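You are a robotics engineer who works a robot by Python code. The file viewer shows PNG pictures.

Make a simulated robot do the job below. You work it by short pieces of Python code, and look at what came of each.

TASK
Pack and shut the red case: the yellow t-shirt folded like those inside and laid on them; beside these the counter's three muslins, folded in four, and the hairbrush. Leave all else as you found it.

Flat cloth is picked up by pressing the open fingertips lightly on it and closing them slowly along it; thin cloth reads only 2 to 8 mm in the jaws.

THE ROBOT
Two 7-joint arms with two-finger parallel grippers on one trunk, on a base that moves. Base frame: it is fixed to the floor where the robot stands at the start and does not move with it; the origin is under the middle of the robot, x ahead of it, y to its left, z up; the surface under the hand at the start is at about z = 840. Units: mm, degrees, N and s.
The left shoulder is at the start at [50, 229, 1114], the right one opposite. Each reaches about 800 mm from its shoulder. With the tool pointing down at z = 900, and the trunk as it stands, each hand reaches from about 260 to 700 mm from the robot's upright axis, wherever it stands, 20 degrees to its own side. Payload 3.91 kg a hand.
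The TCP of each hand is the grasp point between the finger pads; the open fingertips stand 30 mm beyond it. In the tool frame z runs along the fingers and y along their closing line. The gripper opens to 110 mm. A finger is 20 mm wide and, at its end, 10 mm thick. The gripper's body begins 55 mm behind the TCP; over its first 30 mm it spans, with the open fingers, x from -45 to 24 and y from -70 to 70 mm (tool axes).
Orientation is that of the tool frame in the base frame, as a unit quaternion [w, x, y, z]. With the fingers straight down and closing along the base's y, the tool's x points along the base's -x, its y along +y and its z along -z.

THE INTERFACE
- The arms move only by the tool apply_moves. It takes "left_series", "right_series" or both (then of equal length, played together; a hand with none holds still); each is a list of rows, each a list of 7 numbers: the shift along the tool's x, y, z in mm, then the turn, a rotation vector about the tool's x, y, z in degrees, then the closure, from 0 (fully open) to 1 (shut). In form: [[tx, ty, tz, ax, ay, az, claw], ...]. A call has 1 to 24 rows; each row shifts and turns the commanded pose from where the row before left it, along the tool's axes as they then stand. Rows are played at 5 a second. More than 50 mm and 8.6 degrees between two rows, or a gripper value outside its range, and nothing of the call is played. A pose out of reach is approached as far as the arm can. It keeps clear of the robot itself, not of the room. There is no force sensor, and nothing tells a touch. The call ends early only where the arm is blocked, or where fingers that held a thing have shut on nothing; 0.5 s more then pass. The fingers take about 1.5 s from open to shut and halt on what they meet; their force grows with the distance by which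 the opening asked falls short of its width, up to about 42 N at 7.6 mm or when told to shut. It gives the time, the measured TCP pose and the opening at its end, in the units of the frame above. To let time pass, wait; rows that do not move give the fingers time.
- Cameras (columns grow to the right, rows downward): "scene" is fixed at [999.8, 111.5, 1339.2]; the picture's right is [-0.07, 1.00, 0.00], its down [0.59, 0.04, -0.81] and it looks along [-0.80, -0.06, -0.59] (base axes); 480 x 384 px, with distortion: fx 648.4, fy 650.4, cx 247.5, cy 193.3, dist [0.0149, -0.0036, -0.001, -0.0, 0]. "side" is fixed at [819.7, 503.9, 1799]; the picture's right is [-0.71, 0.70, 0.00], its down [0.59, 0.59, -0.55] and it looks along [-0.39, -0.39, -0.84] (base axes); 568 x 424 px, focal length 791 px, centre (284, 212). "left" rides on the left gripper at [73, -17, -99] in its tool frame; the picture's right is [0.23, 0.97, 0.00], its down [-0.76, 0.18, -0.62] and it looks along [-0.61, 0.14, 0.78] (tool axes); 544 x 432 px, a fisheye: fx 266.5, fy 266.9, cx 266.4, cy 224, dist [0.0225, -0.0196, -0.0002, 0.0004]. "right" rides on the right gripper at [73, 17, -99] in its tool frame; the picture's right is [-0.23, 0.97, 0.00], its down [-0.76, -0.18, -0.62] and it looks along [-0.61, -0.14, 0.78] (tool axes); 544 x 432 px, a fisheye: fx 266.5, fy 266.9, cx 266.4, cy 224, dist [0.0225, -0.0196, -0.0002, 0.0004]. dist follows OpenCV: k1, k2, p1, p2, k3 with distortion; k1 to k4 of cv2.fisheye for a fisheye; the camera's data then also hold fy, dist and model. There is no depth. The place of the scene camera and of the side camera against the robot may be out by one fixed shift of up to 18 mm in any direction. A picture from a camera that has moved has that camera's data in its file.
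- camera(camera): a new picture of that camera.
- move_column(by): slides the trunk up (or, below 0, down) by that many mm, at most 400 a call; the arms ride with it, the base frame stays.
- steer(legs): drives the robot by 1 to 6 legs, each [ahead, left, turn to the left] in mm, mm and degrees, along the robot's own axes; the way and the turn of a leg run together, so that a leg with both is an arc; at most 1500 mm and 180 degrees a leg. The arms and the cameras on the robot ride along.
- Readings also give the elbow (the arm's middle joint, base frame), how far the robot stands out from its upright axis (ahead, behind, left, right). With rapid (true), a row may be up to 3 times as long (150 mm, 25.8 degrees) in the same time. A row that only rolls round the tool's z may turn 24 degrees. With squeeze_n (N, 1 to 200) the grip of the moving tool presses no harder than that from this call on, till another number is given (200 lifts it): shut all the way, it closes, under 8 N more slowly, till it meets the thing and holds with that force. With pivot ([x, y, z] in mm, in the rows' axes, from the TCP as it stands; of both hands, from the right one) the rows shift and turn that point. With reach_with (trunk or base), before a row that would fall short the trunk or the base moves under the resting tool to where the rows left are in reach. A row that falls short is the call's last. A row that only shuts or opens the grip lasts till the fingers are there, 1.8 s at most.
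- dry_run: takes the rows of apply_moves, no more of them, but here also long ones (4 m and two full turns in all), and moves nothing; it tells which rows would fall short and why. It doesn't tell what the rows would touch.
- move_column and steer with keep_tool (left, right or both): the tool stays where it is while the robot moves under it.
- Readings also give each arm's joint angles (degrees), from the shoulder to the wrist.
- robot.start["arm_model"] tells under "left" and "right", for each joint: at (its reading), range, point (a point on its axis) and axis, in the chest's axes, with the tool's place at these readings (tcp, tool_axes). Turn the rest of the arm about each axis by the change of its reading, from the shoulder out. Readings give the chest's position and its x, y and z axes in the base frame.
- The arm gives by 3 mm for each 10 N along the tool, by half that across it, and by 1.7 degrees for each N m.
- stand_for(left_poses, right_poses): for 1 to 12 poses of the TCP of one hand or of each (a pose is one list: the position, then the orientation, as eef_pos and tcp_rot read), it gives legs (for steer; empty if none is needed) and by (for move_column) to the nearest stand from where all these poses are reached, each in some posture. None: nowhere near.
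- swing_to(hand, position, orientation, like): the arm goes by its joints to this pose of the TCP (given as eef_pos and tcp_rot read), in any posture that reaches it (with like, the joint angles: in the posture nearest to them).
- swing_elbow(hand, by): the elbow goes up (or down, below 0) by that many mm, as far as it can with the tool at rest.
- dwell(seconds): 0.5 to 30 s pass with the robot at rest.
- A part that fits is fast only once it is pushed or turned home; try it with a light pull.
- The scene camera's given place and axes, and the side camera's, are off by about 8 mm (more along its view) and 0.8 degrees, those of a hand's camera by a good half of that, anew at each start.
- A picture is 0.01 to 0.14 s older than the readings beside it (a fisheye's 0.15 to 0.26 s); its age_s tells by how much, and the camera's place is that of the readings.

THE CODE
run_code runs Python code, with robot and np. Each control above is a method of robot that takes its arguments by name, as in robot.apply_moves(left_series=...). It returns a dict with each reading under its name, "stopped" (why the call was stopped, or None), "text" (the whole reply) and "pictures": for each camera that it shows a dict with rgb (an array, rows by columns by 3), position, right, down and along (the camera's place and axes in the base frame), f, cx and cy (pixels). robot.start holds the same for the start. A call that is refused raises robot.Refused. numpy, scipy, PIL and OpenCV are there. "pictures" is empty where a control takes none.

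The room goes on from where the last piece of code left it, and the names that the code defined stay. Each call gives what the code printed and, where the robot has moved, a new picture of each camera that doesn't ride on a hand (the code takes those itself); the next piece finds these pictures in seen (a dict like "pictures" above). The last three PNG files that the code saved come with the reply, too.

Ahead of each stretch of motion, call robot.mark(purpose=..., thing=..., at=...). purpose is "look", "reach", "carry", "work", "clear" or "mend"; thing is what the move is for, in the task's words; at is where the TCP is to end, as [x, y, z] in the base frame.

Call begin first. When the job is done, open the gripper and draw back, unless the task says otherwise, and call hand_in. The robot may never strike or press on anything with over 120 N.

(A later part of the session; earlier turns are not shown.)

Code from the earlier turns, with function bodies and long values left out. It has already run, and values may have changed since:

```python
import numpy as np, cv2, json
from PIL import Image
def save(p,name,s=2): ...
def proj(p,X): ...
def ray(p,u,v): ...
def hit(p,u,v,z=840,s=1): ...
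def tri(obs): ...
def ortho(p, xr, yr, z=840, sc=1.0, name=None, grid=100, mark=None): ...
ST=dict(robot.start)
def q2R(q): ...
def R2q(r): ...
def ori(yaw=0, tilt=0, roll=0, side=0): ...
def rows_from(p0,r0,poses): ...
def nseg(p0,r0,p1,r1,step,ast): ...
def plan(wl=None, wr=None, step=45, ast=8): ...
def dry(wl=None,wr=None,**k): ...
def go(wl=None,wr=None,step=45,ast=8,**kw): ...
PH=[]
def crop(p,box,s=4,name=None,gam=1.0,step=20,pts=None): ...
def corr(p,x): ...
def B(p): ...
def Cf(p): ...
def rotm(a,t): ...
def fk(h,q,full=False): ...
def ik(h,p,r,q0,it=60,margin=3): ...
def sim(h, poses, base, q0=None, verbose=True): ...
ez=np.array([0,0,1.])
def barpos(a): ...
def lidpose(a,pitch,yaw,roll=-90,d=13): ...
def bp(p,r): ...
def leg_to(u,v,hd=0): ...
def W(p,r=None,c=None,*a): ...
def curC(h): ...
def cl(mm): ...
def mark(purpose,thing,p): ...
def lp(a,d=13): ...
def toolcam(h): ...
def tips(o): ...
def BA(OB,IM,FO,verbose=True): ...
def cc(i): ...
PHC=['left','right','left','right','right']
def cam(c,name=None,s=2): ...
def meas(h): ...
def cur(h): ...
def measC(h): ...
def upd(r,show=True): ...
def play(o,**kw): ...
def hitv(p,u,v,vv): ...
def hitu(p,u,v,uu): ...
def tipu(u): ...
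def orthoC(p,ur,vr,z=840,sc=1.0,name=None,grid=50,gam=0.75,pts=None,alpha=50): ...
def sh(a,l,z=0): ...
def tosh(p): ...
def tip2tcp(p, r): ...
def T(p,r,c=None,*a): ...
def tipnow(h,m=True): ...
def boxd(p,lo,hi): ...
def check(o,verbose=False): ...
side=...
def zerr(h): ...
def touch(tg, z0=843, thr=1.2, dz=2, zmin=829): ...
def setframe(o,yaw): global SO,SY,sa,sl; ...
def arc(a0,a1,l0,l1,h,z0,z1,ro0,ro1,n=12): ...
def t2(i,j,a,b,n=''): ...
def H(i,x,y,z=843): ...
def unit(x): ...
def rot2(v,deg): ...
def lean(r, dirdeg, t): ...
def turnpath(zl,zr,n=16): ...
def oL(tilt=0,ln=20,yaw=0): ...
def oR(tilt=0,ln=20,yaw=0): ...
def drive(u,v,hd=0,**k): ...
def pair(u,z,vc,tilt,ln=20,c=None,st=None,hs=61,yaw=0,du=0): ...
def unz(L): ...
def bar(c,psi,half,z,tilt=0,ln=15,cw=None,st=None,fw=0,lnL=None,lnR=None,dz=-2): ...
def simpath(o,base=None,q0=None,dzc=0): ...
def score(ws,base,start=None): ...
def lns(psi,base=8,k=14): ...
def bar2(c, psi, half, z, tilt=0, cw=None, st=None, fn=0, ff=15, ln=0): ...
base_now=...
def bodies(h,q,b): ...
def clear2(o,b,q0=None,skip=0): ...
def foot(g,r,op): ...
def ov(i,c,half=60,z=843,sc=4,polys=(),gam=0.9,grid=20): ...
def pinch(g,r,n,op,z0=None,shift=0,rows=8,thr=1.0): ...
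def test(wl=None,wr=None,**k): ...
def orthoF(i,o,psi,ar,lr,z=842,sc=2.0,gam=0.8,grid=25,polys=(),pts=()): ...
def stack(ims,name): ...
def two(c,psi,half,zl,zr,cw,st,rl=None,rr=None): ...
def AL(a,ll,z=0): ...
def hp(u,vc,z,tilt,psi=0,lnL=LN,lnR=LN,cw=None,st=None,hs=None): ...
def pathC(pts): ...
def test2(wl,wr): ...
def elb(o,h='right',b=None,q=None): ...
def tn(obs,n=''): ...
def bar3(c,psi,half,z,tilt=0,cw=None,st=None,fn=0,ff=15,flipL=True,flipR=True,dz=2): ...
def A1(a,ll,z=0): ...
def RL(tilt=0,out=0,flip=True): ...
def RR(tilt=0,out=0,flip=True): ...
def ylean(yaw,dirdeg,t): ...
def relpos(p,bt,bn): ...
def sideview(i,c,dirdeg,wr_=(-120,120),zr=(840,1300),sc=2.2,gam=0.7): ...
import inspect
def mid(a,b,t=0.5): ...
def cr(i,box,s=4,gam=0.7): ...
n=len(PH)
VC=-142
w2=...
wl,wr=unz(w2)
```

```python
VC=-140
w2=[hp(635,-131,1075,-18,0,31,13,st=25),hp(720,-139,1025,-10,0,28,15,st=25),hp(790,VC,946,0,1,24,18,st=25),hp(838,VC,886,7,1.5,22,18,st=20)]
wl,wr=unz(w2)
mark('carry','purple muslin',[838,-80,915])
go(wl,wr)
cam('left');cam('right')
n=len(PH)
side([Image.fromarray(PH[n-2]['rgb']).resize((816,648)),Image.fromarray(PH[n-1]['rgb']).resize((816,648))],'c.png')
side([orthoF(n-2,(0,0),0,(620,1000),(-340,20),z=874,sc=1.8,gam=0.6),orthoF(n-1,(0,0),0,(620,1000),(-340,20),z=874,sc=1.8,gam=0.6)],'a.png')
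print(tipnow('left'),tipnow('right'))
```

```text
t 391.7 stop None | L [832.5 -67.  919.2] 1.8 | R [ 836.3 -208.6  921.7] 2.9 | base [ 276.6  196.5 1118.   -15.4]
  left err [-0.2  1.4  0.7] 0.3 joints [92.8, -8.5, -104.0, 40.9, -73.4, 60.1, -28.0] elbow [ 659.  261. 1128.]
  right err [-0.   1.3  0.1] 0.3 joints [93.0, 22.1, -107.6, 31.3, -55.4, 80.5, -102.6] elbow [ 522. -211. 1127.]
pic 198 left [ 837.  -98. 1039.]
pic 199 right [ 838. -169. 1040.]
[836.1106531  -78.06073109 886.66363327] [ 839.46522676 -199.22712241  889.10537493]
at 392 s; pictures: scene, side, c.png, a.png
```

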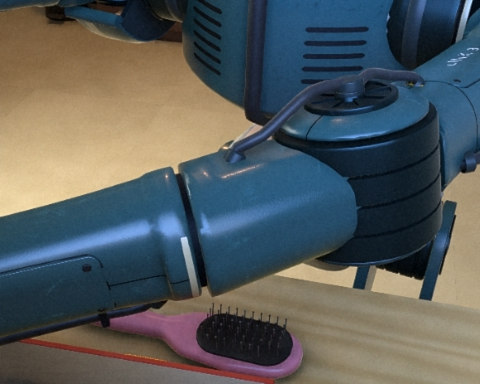

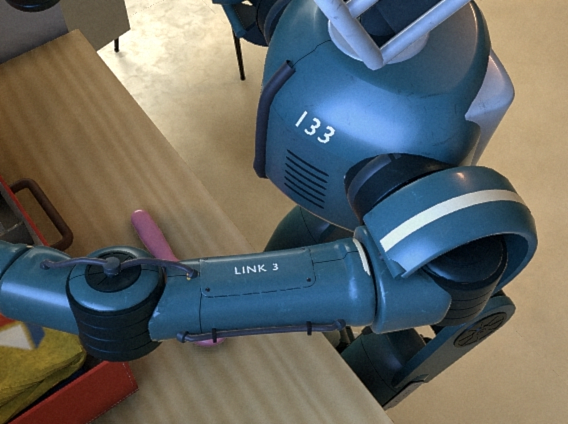

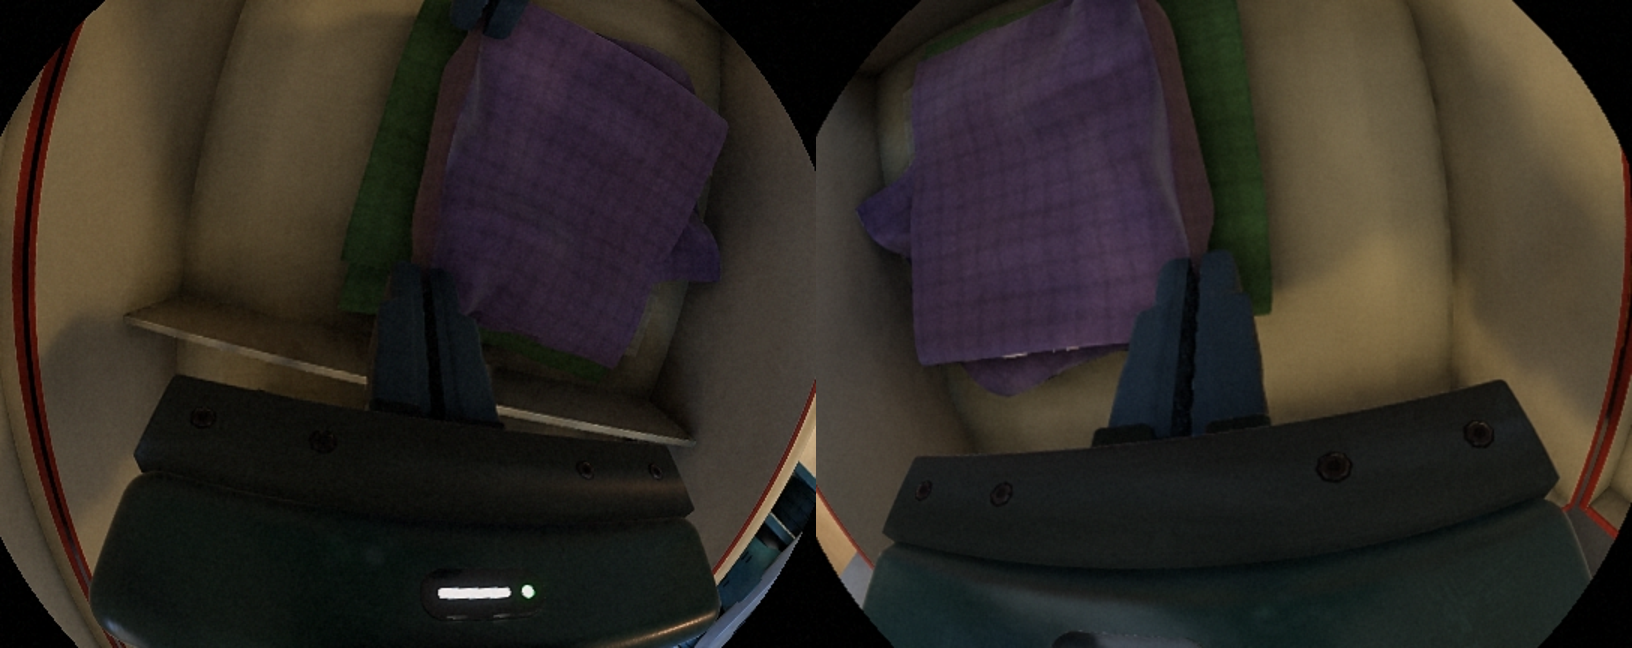

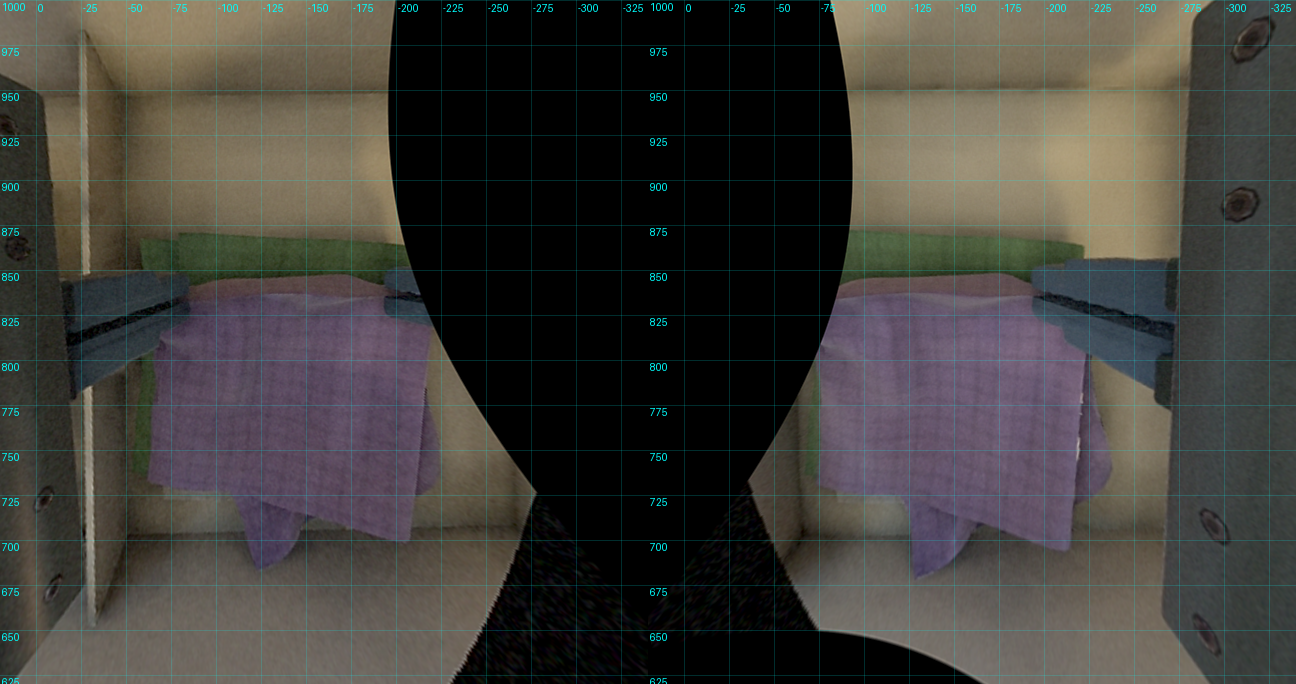

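```python
side([cr(198,(330,0,520,260),4,0.5),cr(199,(10,20,200,280),4,0.5)],'b.png')
side([cr(192,(40,0,280,220),3,0.55),cr(193,(300,0,540,240),3,0.55)],'a.png')
```

```text
at 392 s; pictures: b.png, a.png
```

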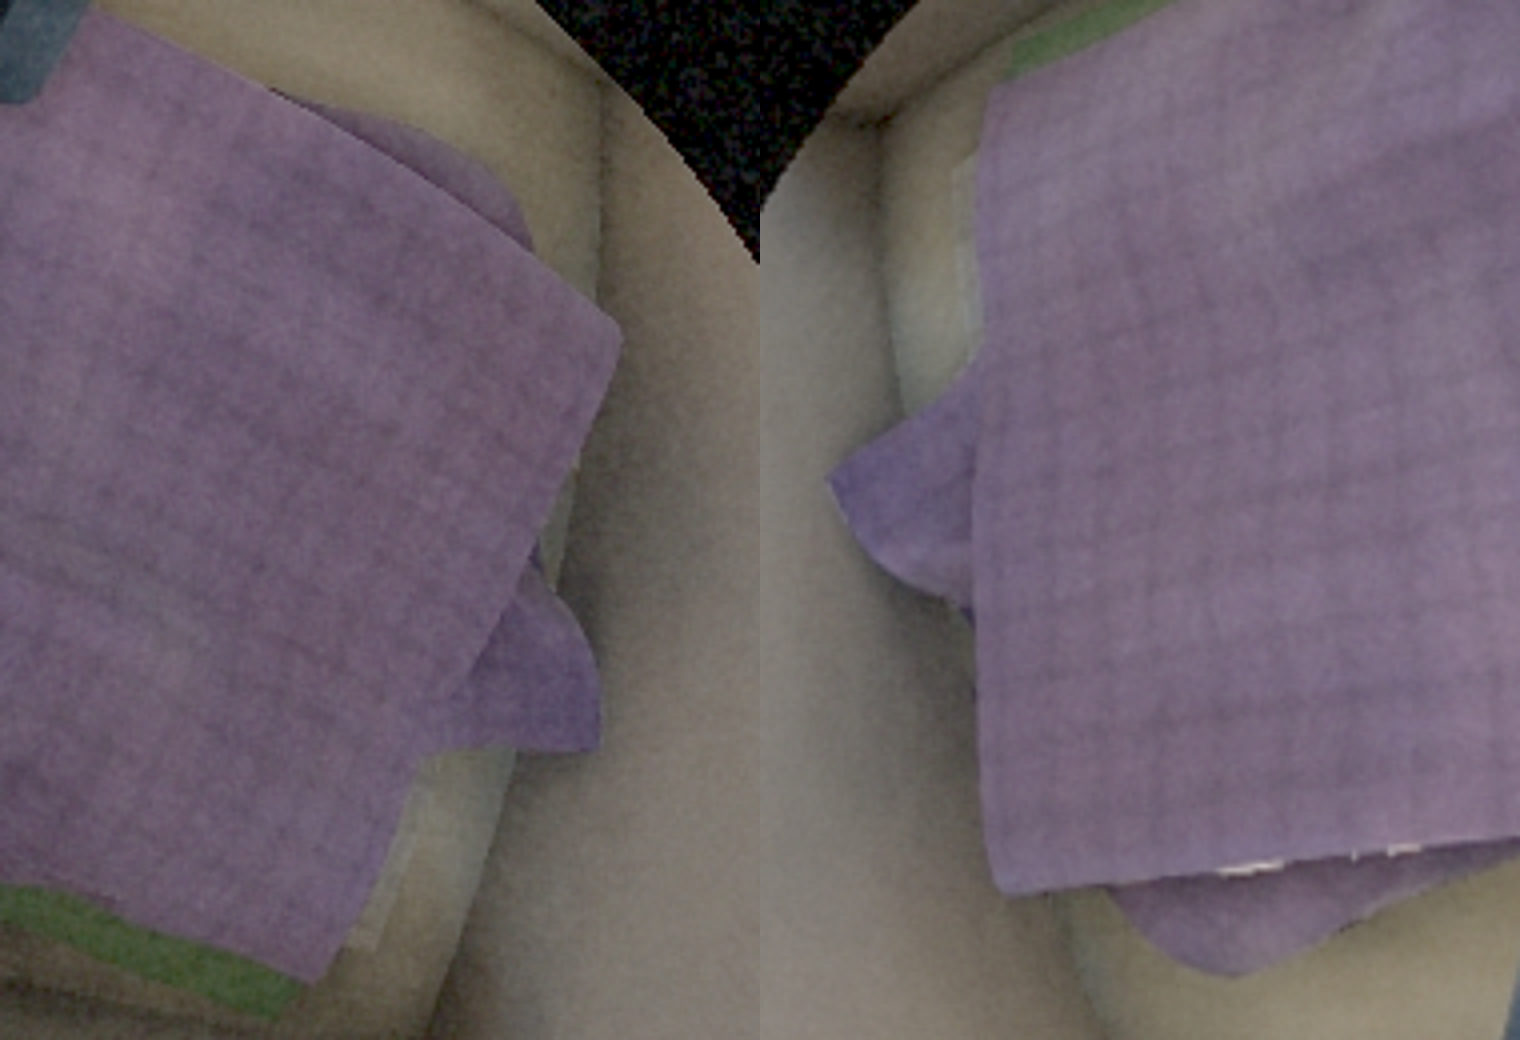

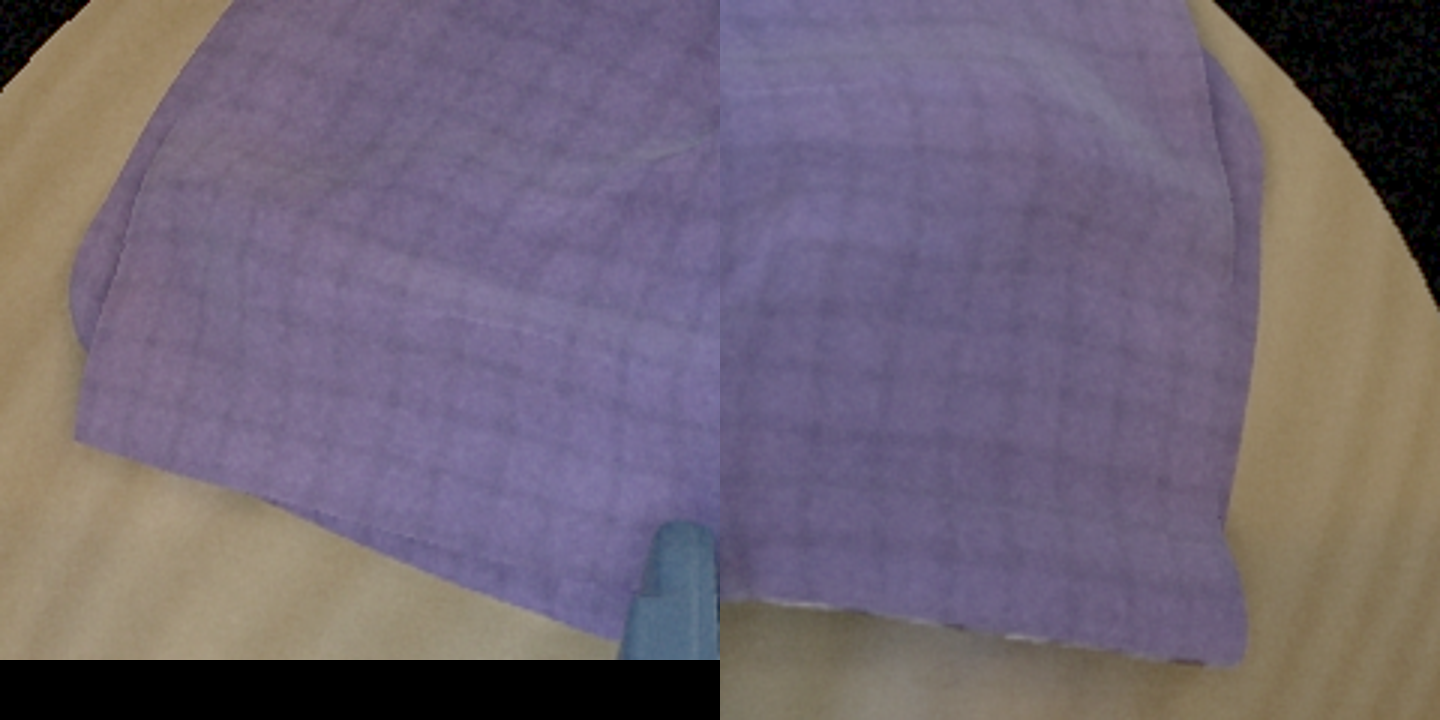

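```python
wb=[hp(800,VC,975,0,1,24,18,st=30),hp(730,-136,1070,-8,0,28,15,st=35),hp(635,-128,1125,-15,0,31,13,st=35)]
wl,wr=unz(wb); print(test2(wl,wr))
```

```text
{'left': {'ik': np.float64(0.0), 'front': 68, 'back': 71, 'div': 62, 'm': [55, 15, 44, 42, 91, 41, 146]}, 'right': {'ik': np.float64(0.2), 'front': 76, 'rightw': 37, 'back': 68, 'lid': 76, 'room': 57, 'm': [37, 46, 27, 31, 108, 3, 71]}, 'apart': 34}
12 rows: every row is in reach
True
at 392 s; pictures: scene, side
```

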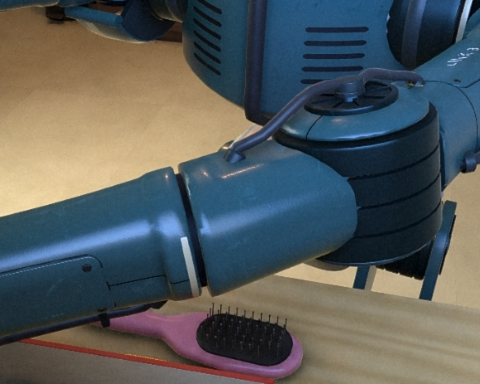

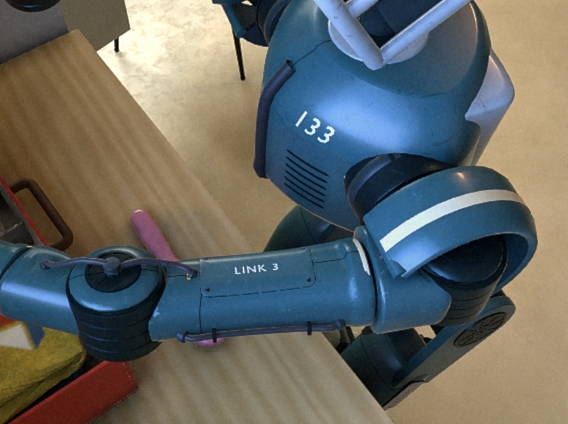

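```python
for ps,c0 in [(0,(700,520)),(12,(700,520)),(20,(700,520))]:
    f=rot2([1,0,0],ps); c0=np.array([c0[0],c0[1],0.])
    P=lambda a,z,t,**k: hp(*(c0+a*f)[:2],z,t,ps,22,22,**k)
    pts=[hp(682,300,1122,-15,15,31,13),P(100,1085,10),P(175,1005,22),P(0,848,15),P(140,842,5),P(60,1000,0),P(-100,1160,-10),P(-90,1130,-10),P(170,848,8),P(40,842,0)]
    q0={'left':np.array([115.5,5.8,-87.2,78.8,-52.9,68.1,4.1]),'right':np.array([129.5,44.2,-113.2,74.6,-47.3,113.4,-70.4])}
    print(ps,clear2(pathC(pts),(268,517,1118,0),q0,skip=7))
```

```text
0 {'left': {'ik': np.float64(0.1), 'm': [45, 45, 38, 25, 58, 25, 118]}, 'right': {'ik': np.float64(0.2), 'm': [28, 41, 7, 25, 67, 33, 113]}, 'apart': 43}
12 {'left': {'ik': np.float64(0.1), 'm': [41, 53, 34, 20, 49, 31, 136]}, 'right': {'ik': np.float64(0.3), 'm': [32, 33, 13, 32, 85, 25, 98]}, 'apart': 43}
20 {'left': {'ik': np.float64(0.1), 'm': [39, 58, 32, 17, 44, 35, 144]}, 'right': {'ik': np.float64(0.3), 'm': [35, 27, 19, 36, 92, 20, 87]}, 'apart': 43}
at 392 s; pictures: none, as the robot has not moved
```

```python
mark('mend','purple muslin',[700,580,880])
wl,wr=unz(wb); go(wl,wr)
cam('left');cam('right')
drive(268,517,0)
cam('left');cam('right')
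n=len(PH)
side([Image.fromarray(PH[n-4]['rgb']).resize((816,648)),Image.fromarray(PH[n-3]['rgb']).resize((816,648))],'a.png')
side([Image.fromarray(PH[n-2]['rgb']).resize((816,648)),Image.fromarray(PH[n-1]['rgb']).resize((816,648))],'c.png')
print(tipnow('left'),tipnow('right'))
```

```text
t 394.6 stop None | L [ 641.5  -50.7 1157.6] 1.8 | R [ 642.9 -194.1 1161.2] 2.9 | base [ 276.6  196.5 1117.5  -15.4]
  left err [-0.1  1.3  0.2] 0.1 joints [114.7, 5.5, -86.3, 75.7, -52.8, 70.5, 1.4] elbow [ 657.  339. 1248.]
  right err [0.3 1.1 0.2] 0.2 joints [128.4, 41.7, -112.4, 70.7, -47.7, 114.4, -71.1] elbow [ 402. -276. 1263.]
pic 200 left [ 690.  -63. 1271.]
pic 201 right [ 689. -145. 1266.]
t 399.2 stop None | L [ 683.7  374.6 1157.3] 1.8 | R [ 722.5  236.7 1161.3] 2.9 | base [ 268.5  512.2 1117.4    0. ]
pic 202 left [ 734.  376. 1271.]
pic 203 right [ 754.  297. 1266.]
[ 681.36902795  357.98740942 1124.88651084] [ 713.43440044  241.29347325 1128.30286542]
at 400 s; pictures: scene, side, a.png, c.png
```

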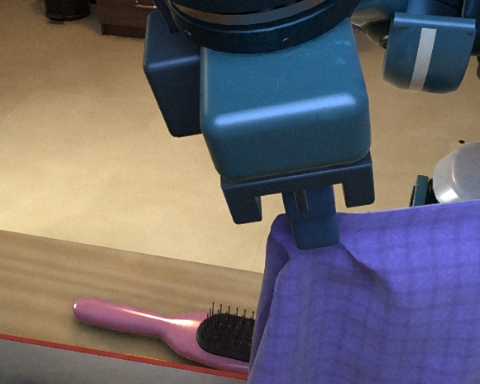

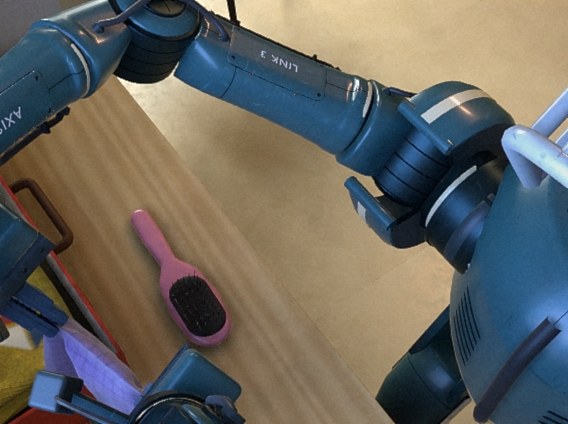

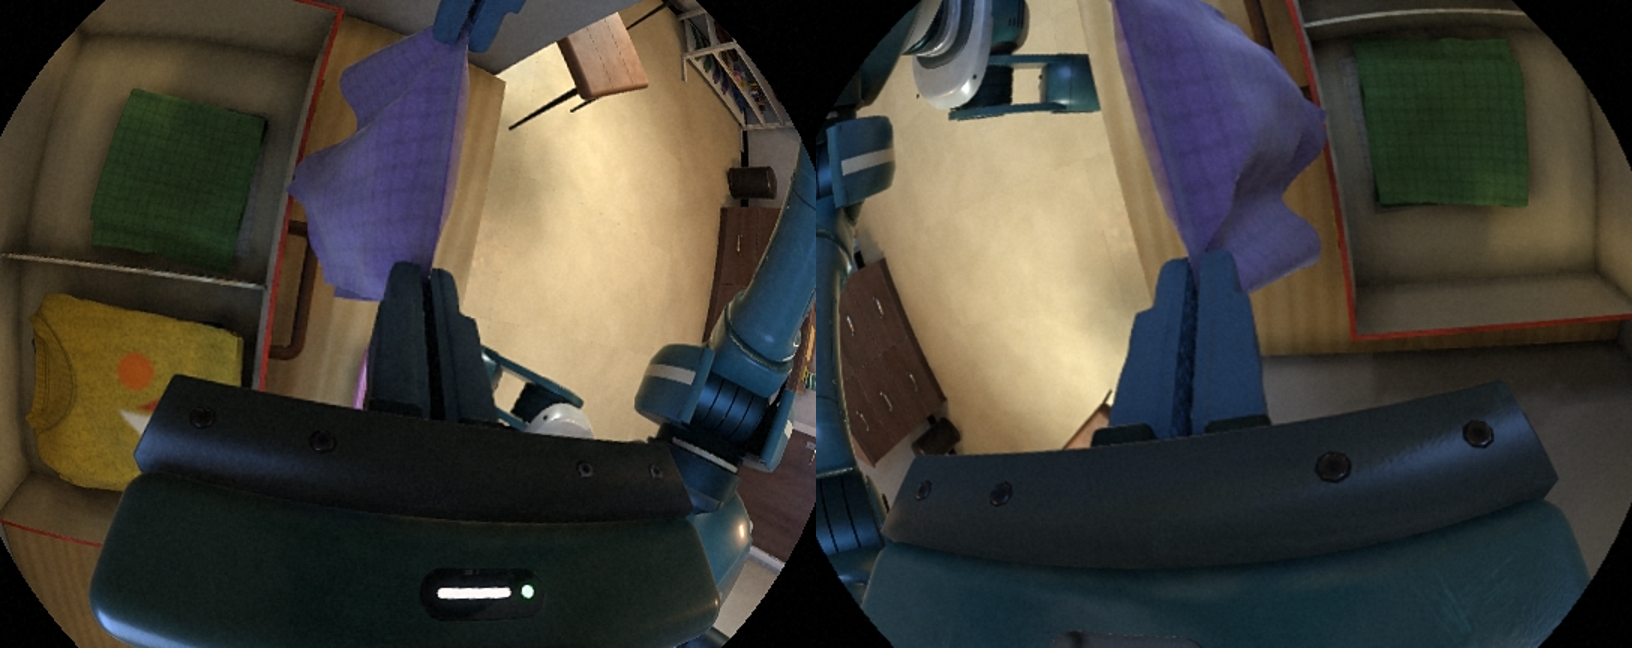

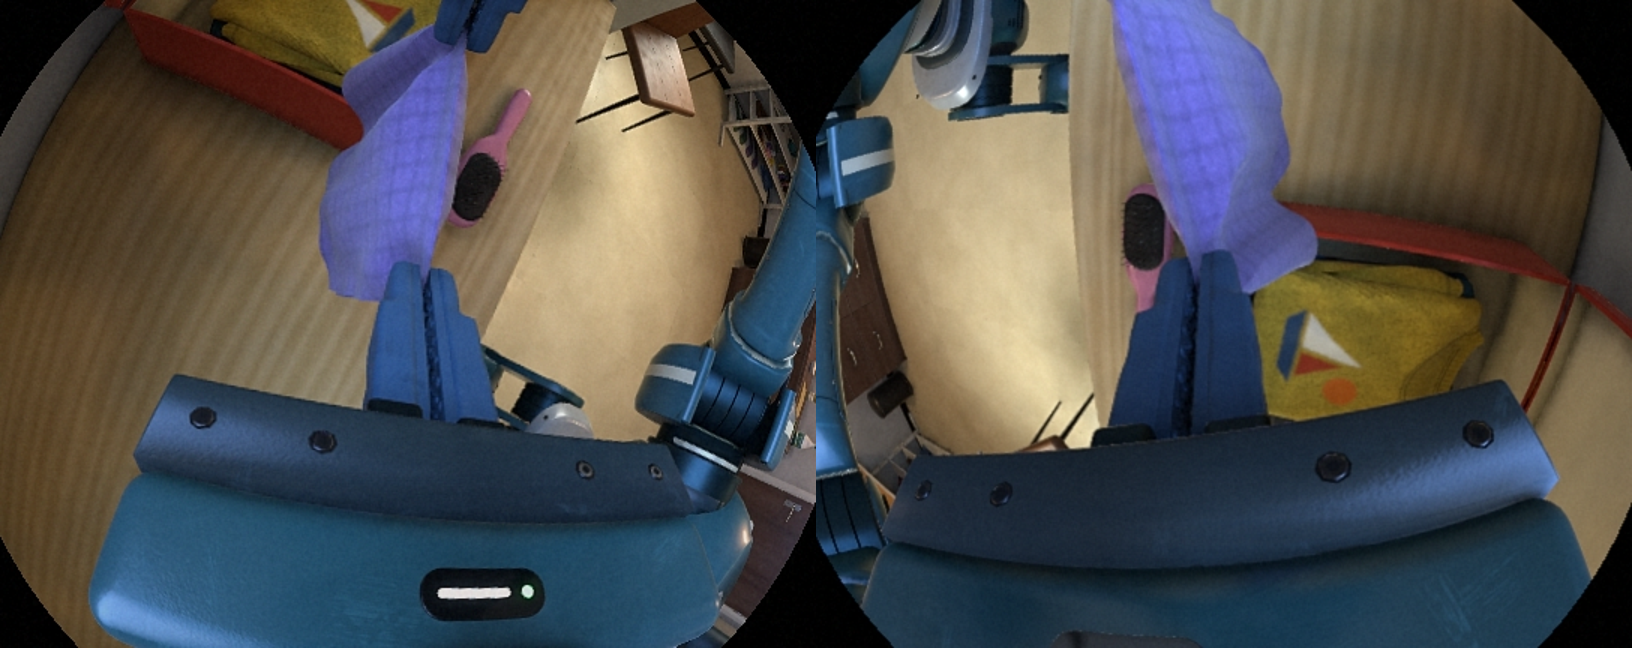

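```python
ps=12; f=rot2([1,0,0],ps); l=rot2([0,1,0],ps); c0=np.array([705,520,0.])
def P(a,z,t,**k): return hp(*(c0+a*f)[:2],z,t,ps,22,22,**k)
w=[hp(790,470,1105,5,13,26,18,st=40),P(180,1030,22,st=35),P(75,930,22,st=22),P(-5,865,20,st=20),P(-25,849,18,st=15)]
wl,wr=unz(w); ok=test2(wl,wr)
assert ok
mark('mend','purple muslin',c0-25*f+60*l+880*ez)
go(wl,wr)
cam('left');cam('right')
n=len(PH)
side([Image.fromarray(PH[n-2]['rgb']).resize((816,648)),Image.fromarray(PH[n-1]['rgb']).resize((816,648))],'c.png')
side([orthoF(n-2,c0,ps,(-80,220),(-160,160),z=846,sc=2.2,gam=0.7),orthoF(n-1,c0,ps,(-80,220),(-160,160),z=846,sc=2.2,gam=0.7)],'a.png')
```

```text
{'left': {'ik': np.float64(0.2), 'm': [54, 33, 34, 14, 41, 39, 141]}, 'right': {'ik': np.float64(0.3), 'm': [42, 39, 15, 25, 69, 6, 103]}, 'apart': 43}
25 rows: every row is in reach
t 405.9 stop None | L [656.5 583.7 881.7] 2.0 | R [686.4 443.1 885.1] 2.9 | base [ 268.5  512.5 1117.6    0. ]
  left err [-0.7  0.5 -0.4] 0.2 joints [96.6, 39.4, -111.8, 128.7, -122.3, 56.2, 18.6] elbow [ 565.  928. 1139.]
  right err [-0.6  0.3 -0. ] 0.2 joints [108.9, 38.0, -125.1, 118.4, -95.6, 35.7, -24.6] elbow [ 561.  109. 1189.]
pic 204 left [ 643.  549. 1000.]
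pic 205 right [ 660.  470. 1004.]
at 406 s; pictures: scene, side, c.png, a.png
```

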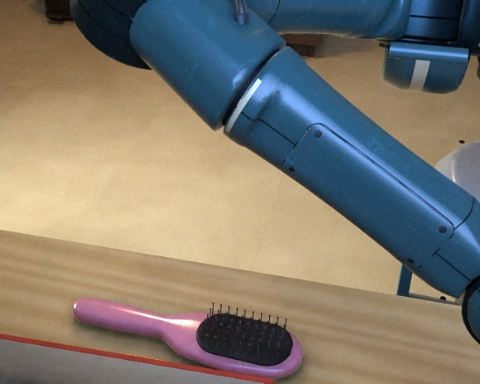

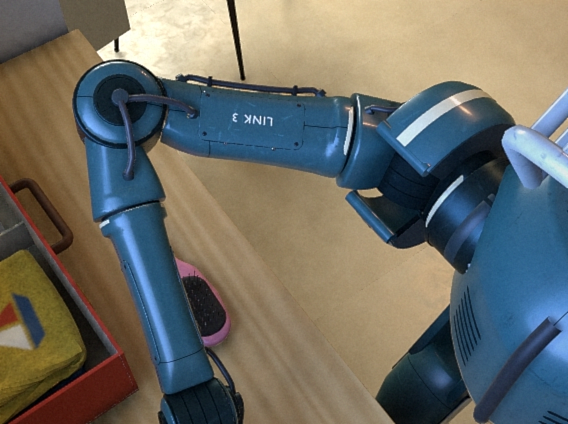

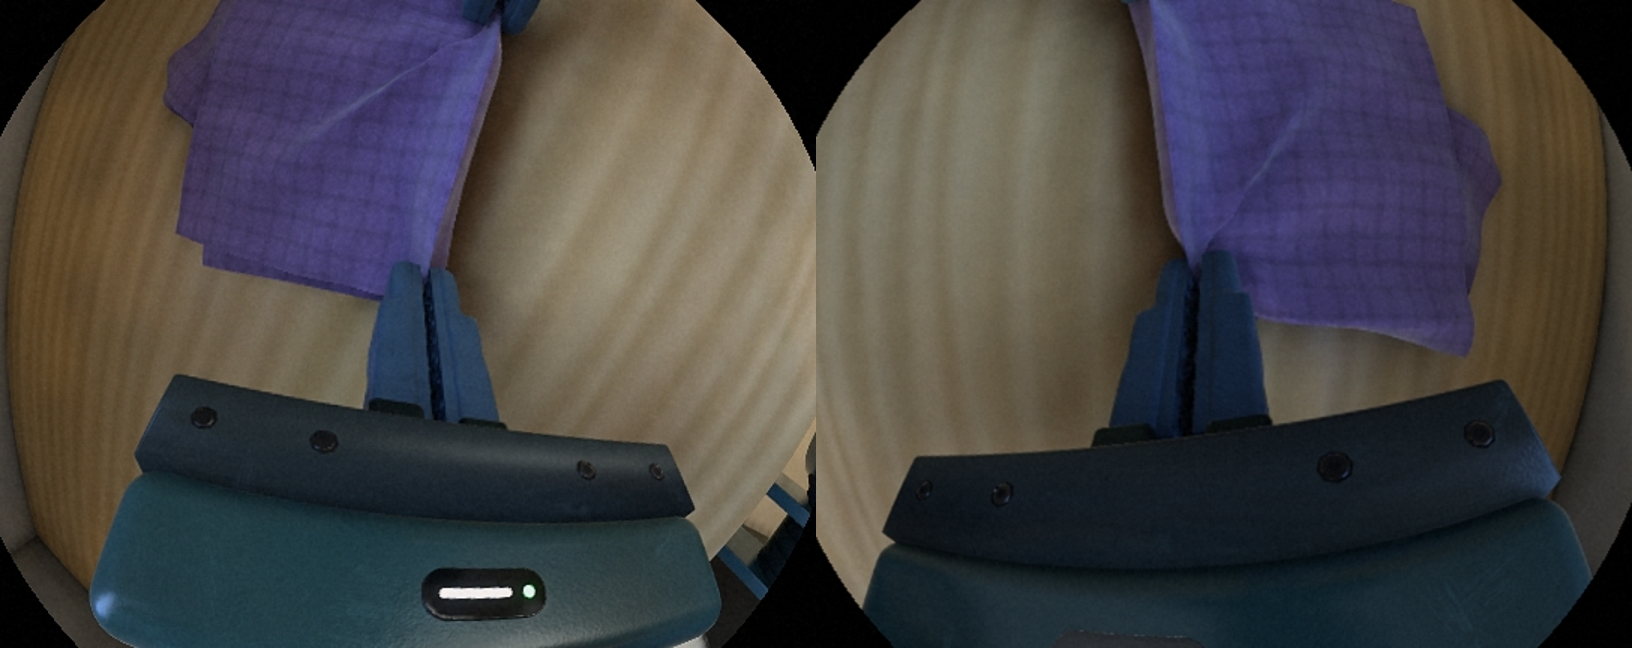

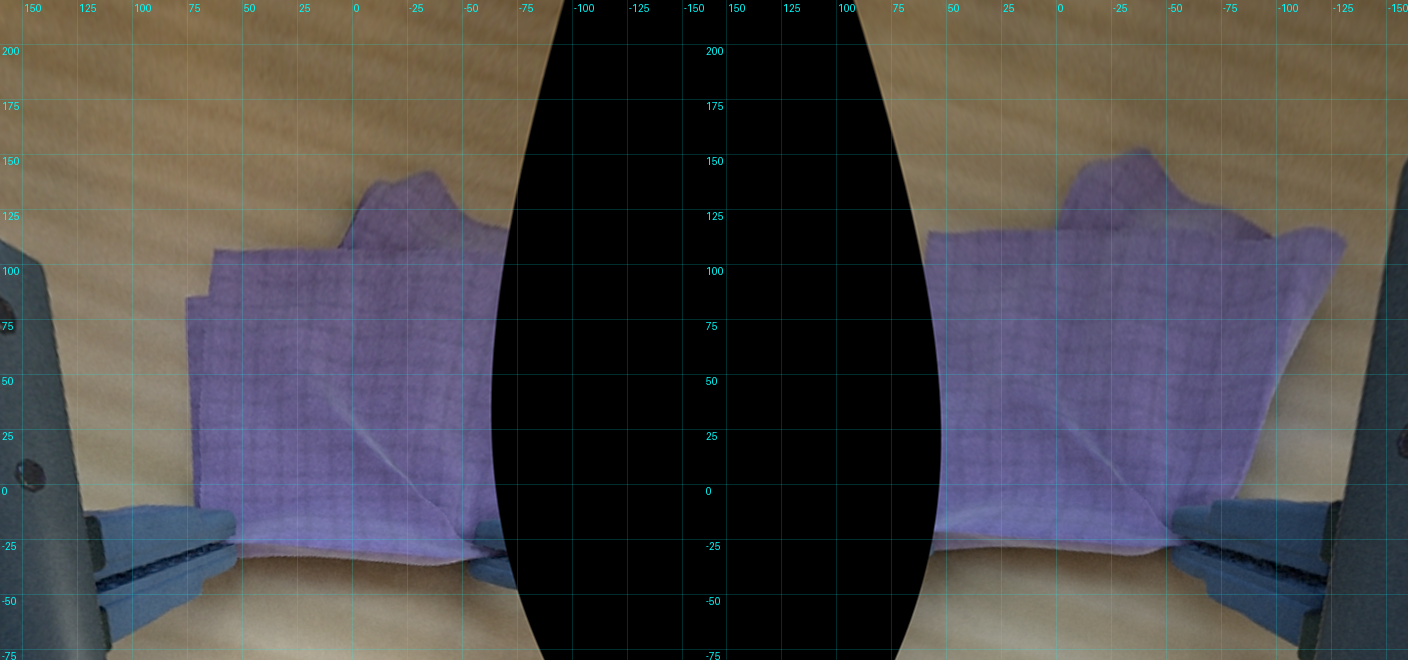

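```python
import linecache
ks=[k_ for k_ in linecache.cache if str(k_).startswith('code')]
ks.sort(key=lambda s:int(s[4:]))
print(ks[-40:])
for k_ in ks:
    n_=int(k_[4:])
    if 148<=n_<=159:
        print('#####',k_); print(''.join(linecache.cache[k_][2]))
```

```text
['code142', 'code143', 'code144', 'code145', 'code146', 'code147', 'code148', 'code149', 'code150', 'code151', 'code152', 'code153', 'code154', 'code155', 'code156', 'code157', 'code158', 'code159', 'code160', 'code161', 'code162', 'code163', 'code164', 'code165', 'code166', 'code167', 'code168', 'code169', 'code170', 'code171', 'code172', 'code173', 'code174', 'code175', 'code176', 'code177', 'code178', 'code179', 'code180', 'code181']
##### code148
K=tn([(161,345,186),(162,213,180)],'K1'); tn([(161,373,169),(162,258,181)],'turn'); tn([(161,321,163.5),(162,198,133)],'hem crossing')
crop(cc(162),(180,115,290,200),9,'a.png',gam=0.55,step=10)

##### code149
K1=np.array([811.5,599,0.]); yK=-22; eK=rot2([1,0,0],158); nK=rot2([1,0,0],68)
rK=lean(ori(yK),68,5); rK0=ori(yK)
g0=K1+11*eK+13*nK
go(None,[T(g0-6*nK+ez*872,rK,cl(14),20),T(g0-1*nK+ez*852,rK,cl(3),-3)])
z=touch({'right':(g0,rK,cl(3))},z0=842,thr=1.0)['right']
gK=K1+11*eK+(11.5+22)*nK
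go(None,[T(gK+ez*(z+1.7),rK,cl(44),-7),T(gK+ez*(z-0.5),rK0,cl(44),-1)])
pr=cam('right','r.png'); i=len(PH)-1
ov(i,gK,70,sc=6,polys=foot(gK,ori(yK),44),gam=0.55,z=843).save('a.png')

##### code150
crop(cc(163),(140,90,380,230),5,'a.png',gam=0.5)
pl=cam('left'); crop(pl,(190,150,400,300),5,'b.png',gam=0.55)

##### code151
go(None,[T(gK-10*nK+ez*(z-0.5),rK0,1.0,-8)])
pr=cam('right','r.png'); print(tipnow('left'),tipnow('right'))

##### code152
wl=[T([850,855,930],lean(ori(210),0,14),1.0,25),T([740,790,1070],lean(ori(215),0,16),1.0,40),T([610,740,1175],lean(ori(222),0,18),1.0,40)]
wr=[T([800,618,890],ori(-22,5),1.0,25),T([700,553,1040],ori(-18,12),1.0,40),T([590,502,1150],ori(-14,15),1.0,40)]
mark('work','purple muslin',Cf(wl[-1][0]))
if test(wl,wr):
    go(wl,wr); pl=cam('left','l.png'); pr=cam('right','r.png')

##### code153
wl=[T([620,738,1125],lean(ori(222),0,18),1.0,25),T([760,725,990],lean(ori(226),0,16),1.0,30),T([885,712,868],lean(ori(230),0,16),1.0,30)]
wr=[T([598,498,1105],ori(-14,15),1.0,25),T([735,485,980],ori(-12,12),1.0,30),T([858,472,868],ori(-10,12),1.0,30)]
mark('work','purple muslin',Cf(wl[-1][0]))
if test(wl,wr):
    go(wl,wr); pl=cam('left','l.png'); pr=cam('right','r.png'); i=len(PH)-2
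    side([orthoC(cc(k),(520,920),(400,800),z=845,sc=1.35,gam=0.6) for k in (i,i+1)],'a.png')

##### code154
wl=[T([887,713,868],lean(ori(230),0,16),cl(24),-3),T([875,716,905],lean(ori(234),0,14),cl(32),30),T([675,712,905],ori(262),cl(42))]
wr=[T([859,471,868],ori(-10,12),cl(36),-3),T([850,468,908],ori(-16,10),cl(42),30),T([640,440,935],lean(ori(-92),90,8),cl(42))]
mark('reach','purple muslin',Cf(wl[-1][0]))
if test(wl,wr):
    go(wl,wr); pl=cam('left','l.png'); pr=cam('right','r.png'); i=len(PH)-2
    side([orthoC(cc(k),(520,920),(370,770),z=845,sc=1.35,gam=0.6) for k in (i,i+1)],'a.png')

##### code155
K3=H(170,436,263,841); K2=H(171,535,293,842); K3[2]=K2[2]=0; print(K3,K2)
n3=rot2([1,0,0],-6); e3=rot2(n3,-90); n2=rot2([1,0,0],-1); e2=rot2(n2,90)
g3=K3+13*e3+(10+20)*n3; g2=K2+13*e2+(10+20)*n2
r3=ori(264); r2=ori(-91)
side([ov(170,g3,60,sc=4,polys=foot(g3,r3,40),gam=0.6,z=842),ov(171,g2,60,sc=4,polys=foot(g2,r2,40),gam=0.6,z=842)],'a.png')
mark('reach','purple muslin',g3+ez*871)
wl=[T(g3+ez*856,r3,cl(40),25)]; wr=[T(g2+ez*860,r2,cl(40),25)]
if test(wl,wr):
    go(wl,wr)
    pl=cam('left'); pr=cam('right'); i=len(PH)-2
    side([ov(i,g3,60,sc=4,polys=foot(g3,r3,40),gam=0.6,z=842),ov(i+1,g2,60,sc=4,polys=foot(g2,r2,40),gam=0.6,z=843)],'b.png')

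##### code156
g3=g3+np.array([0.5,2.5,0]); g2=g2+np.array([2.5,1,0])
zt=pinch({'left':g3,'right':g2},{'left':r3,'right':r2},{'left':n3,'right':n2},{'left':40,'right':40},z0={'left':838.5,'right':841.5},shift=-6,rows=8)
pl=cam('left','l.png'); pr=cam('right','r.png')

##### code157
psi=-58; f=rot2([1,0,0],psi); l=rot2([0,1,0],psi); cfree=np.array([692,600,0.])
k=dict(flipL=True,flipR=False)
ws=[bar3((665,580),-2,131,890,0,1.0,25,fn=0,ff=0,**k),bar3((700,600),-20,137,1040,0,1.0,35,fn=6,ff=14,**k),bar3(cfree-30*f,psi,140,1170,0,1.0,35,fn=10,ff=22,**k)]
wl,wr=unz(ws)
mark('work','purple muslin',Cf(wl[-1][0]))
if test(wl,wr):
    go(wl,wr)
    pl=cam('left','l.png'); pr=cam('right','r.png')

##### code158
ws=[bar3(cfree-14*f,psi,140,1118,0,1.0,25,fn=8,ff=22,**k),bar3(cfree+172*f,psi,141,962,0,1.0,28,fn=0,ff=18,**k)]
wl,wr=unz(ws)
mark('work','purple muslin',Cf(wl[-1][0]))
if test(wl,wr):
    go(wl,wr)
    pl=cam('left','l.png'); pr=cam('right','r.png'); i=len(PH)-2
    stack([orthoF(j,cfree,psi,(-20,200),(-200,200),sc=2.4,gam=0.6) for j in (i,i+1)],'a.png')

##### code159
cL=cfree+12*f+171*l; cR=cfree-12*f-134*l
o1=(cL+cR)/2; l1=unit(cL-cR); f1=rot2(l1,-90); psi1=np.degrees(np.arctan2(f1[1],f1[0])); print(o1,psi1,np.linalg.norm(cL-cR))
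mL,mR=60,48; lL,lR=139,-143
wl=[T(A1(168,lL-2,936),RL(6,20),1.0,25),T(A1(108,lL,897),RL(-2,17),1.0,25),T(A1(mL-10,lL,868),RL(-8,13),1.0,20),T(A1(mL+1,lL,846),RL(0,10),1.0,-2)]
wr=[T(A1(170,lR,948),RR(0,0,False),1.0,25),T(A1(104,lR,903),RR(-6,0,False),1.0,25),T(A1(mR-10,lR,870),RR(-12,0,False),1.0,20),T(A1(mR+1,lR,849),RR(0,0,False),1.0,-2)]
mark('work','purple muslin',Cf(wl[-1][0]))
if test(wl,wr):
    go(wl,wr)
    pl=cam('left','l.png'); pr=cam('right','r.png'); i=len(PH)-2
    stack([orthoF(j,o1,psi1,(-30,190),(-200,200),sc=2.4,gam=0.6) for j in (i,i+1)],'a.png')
at 406 s; pictures: none, as the robot has not moved
```

```python
print(tipnow('left').round(1),tipnow('right').round(1),base_now(),ST['left_opening'],ST['right_opening'])
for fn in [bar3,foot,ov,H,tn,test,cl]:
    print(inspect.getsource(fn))
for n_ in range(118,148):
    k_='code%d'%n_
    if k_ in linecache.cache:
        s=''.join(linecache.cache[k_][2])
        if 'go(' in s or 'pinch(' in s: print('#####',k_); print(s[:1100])
```

```text
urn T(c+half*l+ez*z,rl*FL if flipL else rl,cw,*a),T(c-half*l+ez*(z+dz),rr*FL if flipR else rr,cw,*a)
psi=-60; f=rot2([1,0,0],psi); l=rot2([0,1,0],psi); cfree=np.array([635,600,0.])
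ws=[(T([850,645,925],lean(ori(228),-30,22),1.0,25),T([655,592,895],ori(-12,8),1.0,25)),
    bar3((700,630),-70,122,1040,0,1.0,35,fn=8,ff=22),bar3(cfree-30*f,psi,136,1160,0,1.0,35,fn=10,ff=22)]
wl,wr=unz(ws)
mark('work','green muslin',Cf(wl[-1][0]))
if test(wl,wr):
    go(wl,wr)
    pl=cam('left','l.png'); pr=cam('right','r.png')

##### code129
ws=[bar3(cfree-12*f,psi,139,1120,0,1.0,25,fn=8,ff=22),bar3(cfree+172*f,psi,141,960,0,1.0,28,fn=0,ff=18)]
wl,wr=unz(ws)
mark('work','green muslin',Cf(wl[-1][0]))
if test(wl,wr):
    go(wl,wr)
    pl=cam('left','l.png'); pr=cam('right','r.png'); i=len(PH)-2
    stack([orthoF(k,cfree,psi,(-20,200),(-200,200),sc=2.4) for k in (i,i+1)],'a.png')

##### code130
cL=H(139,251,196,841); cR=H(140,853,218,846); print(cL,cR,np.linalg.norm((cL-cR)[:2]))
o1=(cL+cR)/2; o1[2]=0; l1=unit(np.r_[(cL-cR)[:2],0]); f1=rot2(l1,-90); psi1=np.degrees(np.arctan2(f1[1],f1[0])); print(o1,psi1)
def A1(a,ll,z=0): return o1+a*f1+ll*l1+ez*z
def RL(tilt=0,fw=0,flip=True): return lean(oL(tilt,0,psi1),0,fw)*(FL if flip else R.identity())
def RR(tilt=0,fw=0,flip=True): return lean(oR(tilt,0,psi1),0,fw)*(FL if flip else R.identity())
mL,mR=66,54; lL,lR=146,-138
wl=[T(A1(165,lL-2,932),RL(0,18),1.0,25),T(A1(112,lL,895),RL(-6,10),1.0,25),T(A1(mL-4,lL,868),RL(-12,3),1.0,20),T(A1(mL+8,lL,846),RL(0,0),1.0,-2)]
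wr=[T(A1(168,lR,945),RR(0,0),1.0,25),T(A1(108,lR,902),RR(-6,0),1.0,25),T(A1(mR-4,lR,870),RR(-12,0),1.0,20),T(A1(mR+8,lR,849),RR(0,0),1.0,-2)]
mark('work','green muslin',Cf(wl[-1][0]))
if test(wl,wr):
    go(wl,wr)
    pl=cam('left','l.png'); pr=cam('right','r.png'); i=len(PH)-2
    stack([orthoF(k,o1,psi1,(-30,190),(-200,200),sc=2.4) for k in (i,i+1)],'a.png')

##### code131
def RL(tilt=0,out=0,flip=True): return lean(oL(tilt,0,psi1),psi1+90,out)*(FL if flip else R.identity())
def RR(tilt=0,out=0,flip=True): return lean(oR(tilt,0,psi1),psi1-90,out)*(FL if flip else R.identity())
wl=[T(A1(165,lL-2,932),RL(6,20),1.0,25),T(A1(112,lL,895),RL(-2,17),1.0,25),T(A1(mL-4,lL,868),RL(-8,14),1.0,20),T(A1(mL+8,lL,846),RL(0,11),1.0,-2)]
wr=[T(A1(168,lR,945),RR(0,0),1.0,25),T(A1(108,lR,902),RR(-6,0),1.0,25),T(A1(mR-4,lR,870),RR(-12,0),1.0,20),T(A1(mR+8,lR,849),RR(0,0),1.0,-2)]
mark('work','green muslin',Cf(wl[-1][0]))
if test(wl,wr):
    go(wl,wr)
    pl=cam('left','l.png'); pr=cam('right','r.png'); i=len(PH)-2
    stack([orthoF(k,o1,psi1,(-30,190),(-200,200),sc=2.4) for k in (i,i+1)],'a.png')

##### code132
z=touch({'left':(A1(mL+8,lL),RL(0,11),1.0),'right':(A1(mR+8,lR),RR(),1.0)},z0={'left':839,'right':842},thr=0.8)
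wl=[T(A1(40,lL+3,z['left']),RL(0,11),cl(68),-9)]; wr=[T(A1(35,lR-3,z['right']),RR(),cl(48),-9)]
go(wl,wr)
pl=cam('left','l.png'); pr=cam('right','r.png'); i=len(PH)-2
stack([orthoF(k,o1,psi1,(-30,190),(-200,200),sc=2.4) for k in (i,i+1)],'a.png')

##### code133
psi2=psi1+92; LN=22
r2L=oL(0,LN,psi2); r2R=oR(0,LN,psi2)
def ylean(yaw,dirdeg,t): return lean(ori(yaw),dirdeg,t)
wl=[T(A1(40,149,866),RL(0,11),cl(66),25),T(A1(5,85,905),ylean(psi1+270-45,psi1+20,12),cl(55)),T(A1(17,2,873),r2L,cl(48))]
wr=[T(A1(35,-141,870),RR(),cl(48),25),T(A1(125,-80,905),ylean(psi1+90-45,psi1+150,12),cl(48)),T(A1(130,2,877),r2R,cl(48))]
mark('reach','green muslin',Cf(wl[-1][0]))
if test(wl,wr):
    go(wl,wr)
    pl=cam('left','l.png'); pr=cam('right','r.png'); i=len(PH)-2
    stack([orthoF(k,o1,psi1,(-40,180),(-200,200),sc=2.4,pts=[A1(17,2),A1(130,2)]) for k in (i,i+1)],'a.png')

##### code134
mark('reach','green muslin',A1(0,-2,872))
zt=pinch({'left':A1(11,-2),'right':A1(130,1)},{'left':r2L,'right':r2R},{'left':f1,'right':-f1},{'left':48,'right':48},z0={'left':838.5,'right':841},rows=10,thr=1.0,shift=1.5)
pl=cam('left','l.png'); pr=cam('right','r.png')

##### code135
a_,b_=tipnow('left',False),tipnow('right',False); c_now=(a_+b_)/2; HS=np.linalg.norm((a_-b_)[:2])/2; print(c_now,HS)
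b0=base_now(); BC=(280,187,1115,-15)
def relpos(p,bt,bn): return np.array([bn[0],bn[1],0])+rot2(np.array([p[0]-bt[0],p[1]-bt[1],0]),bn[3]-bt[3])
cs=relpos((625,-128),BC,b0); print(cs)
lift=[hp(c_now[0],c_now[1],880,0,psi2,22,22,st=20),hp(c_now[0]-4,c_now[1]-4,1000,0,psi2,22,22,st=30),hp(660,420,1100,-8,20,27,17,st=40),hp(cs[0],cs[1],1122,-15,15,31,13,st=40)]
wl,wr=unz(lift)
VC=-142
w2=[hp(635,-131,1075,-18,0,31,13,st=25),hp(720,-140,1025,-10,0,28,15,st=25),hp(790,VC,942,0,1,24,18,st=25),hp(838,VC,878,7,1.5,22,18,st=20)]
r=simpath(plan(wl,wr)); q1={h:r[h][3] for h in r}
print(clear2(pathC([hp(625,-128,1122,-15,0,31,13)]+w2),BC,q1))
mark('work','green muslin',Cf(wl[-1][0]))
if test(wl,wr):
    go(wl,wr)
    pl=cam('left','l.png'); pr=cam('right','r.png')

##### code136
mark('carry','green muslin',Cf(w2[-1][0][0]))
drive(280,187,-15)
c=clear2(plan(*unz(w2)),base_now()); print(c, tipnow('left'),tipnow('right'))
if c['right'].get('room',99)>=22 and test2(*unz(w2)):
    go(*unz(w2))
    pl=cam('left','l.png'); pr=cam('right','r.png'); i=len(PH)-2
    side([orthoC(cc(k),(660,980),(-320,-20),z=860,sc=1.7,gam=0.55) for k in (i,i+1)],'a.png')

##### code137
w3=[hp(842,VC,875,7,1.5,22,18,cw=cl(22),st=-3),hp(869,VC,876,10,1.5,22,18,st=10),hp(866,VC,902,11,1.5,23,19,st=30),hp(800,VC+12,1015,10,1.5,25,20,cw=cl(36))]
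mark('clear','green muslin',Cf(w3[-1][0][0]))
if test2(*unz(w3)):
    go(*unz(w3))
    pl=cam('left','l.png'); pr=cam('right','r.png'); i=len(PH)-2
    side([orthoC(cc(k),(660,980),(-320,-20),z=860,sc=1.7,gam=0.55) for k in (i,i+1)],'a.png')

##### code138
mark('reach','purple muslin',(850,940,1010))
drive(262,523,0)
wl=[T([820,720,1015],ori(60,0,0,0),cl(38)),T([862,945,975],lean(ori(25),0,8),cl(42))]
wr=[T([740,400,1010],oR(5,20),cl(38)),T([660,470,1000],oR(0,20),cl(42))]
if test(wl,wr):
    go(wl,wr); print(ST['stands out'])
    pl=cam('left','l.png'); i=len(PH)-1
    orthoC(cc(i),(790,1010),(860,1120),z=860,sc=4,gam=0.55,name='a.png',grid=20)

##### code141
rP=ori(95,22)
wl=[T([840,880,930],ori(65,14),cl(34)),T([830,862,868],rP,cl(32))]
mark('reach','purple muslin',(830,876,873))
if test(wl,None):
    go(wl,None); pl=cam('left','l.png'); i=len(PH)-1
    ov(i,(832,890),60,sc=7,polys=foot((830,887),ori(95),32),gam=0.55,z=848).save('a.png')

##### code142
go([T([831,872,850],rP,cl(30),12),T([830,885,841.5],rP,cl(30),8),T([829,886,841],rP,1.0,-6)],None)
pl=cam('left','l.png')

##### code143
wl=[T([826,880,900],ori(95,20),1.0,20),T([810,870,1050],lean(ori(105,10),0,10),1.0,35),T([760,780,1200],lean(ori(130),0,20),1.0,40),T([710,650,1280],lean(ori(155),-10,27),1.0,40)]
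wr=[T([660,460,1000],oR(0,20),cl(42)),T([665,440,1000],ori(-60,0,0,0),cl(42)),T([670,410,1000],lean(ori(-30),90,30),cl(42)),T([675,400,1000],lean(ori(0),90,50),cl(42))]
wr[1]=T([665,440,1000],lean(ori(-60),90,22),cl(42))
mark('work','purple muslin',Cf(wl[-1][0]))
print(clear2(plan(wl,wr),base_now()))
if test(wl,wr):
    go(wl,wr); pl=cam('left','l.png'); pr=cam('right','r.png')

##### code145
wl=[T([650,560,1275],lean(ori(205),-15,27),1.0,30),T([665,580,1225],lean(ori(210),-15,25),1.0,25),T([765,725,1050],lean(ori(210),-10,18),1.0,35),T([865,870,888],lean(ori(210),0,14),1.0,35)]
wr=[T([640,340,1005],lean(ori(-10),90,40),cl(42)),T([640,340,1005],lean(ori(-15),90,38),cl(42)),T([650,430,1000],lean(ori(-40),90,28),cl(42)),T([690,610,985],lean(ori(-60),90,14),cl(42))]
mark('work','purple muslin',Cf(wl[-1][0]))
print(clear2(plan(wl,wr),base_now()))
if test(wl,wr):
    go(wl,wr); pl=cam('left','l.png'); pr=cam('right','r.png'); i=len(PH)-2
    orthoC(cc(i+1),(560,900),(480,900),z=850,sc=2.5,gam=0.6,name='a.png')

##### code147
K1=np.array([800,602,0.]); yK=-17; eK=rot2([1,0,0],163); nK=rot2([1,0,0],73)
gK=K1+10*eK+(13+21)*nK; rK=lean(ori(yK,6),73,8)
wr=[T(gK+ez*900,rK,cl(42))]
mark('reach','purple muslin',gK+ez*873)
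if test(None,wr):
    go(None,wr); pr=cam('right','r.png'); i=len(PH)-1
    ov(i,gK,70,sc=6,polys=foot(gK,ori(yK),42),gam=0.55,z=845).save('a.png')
at 406 s; pictures: none, as the robot has not moved
```

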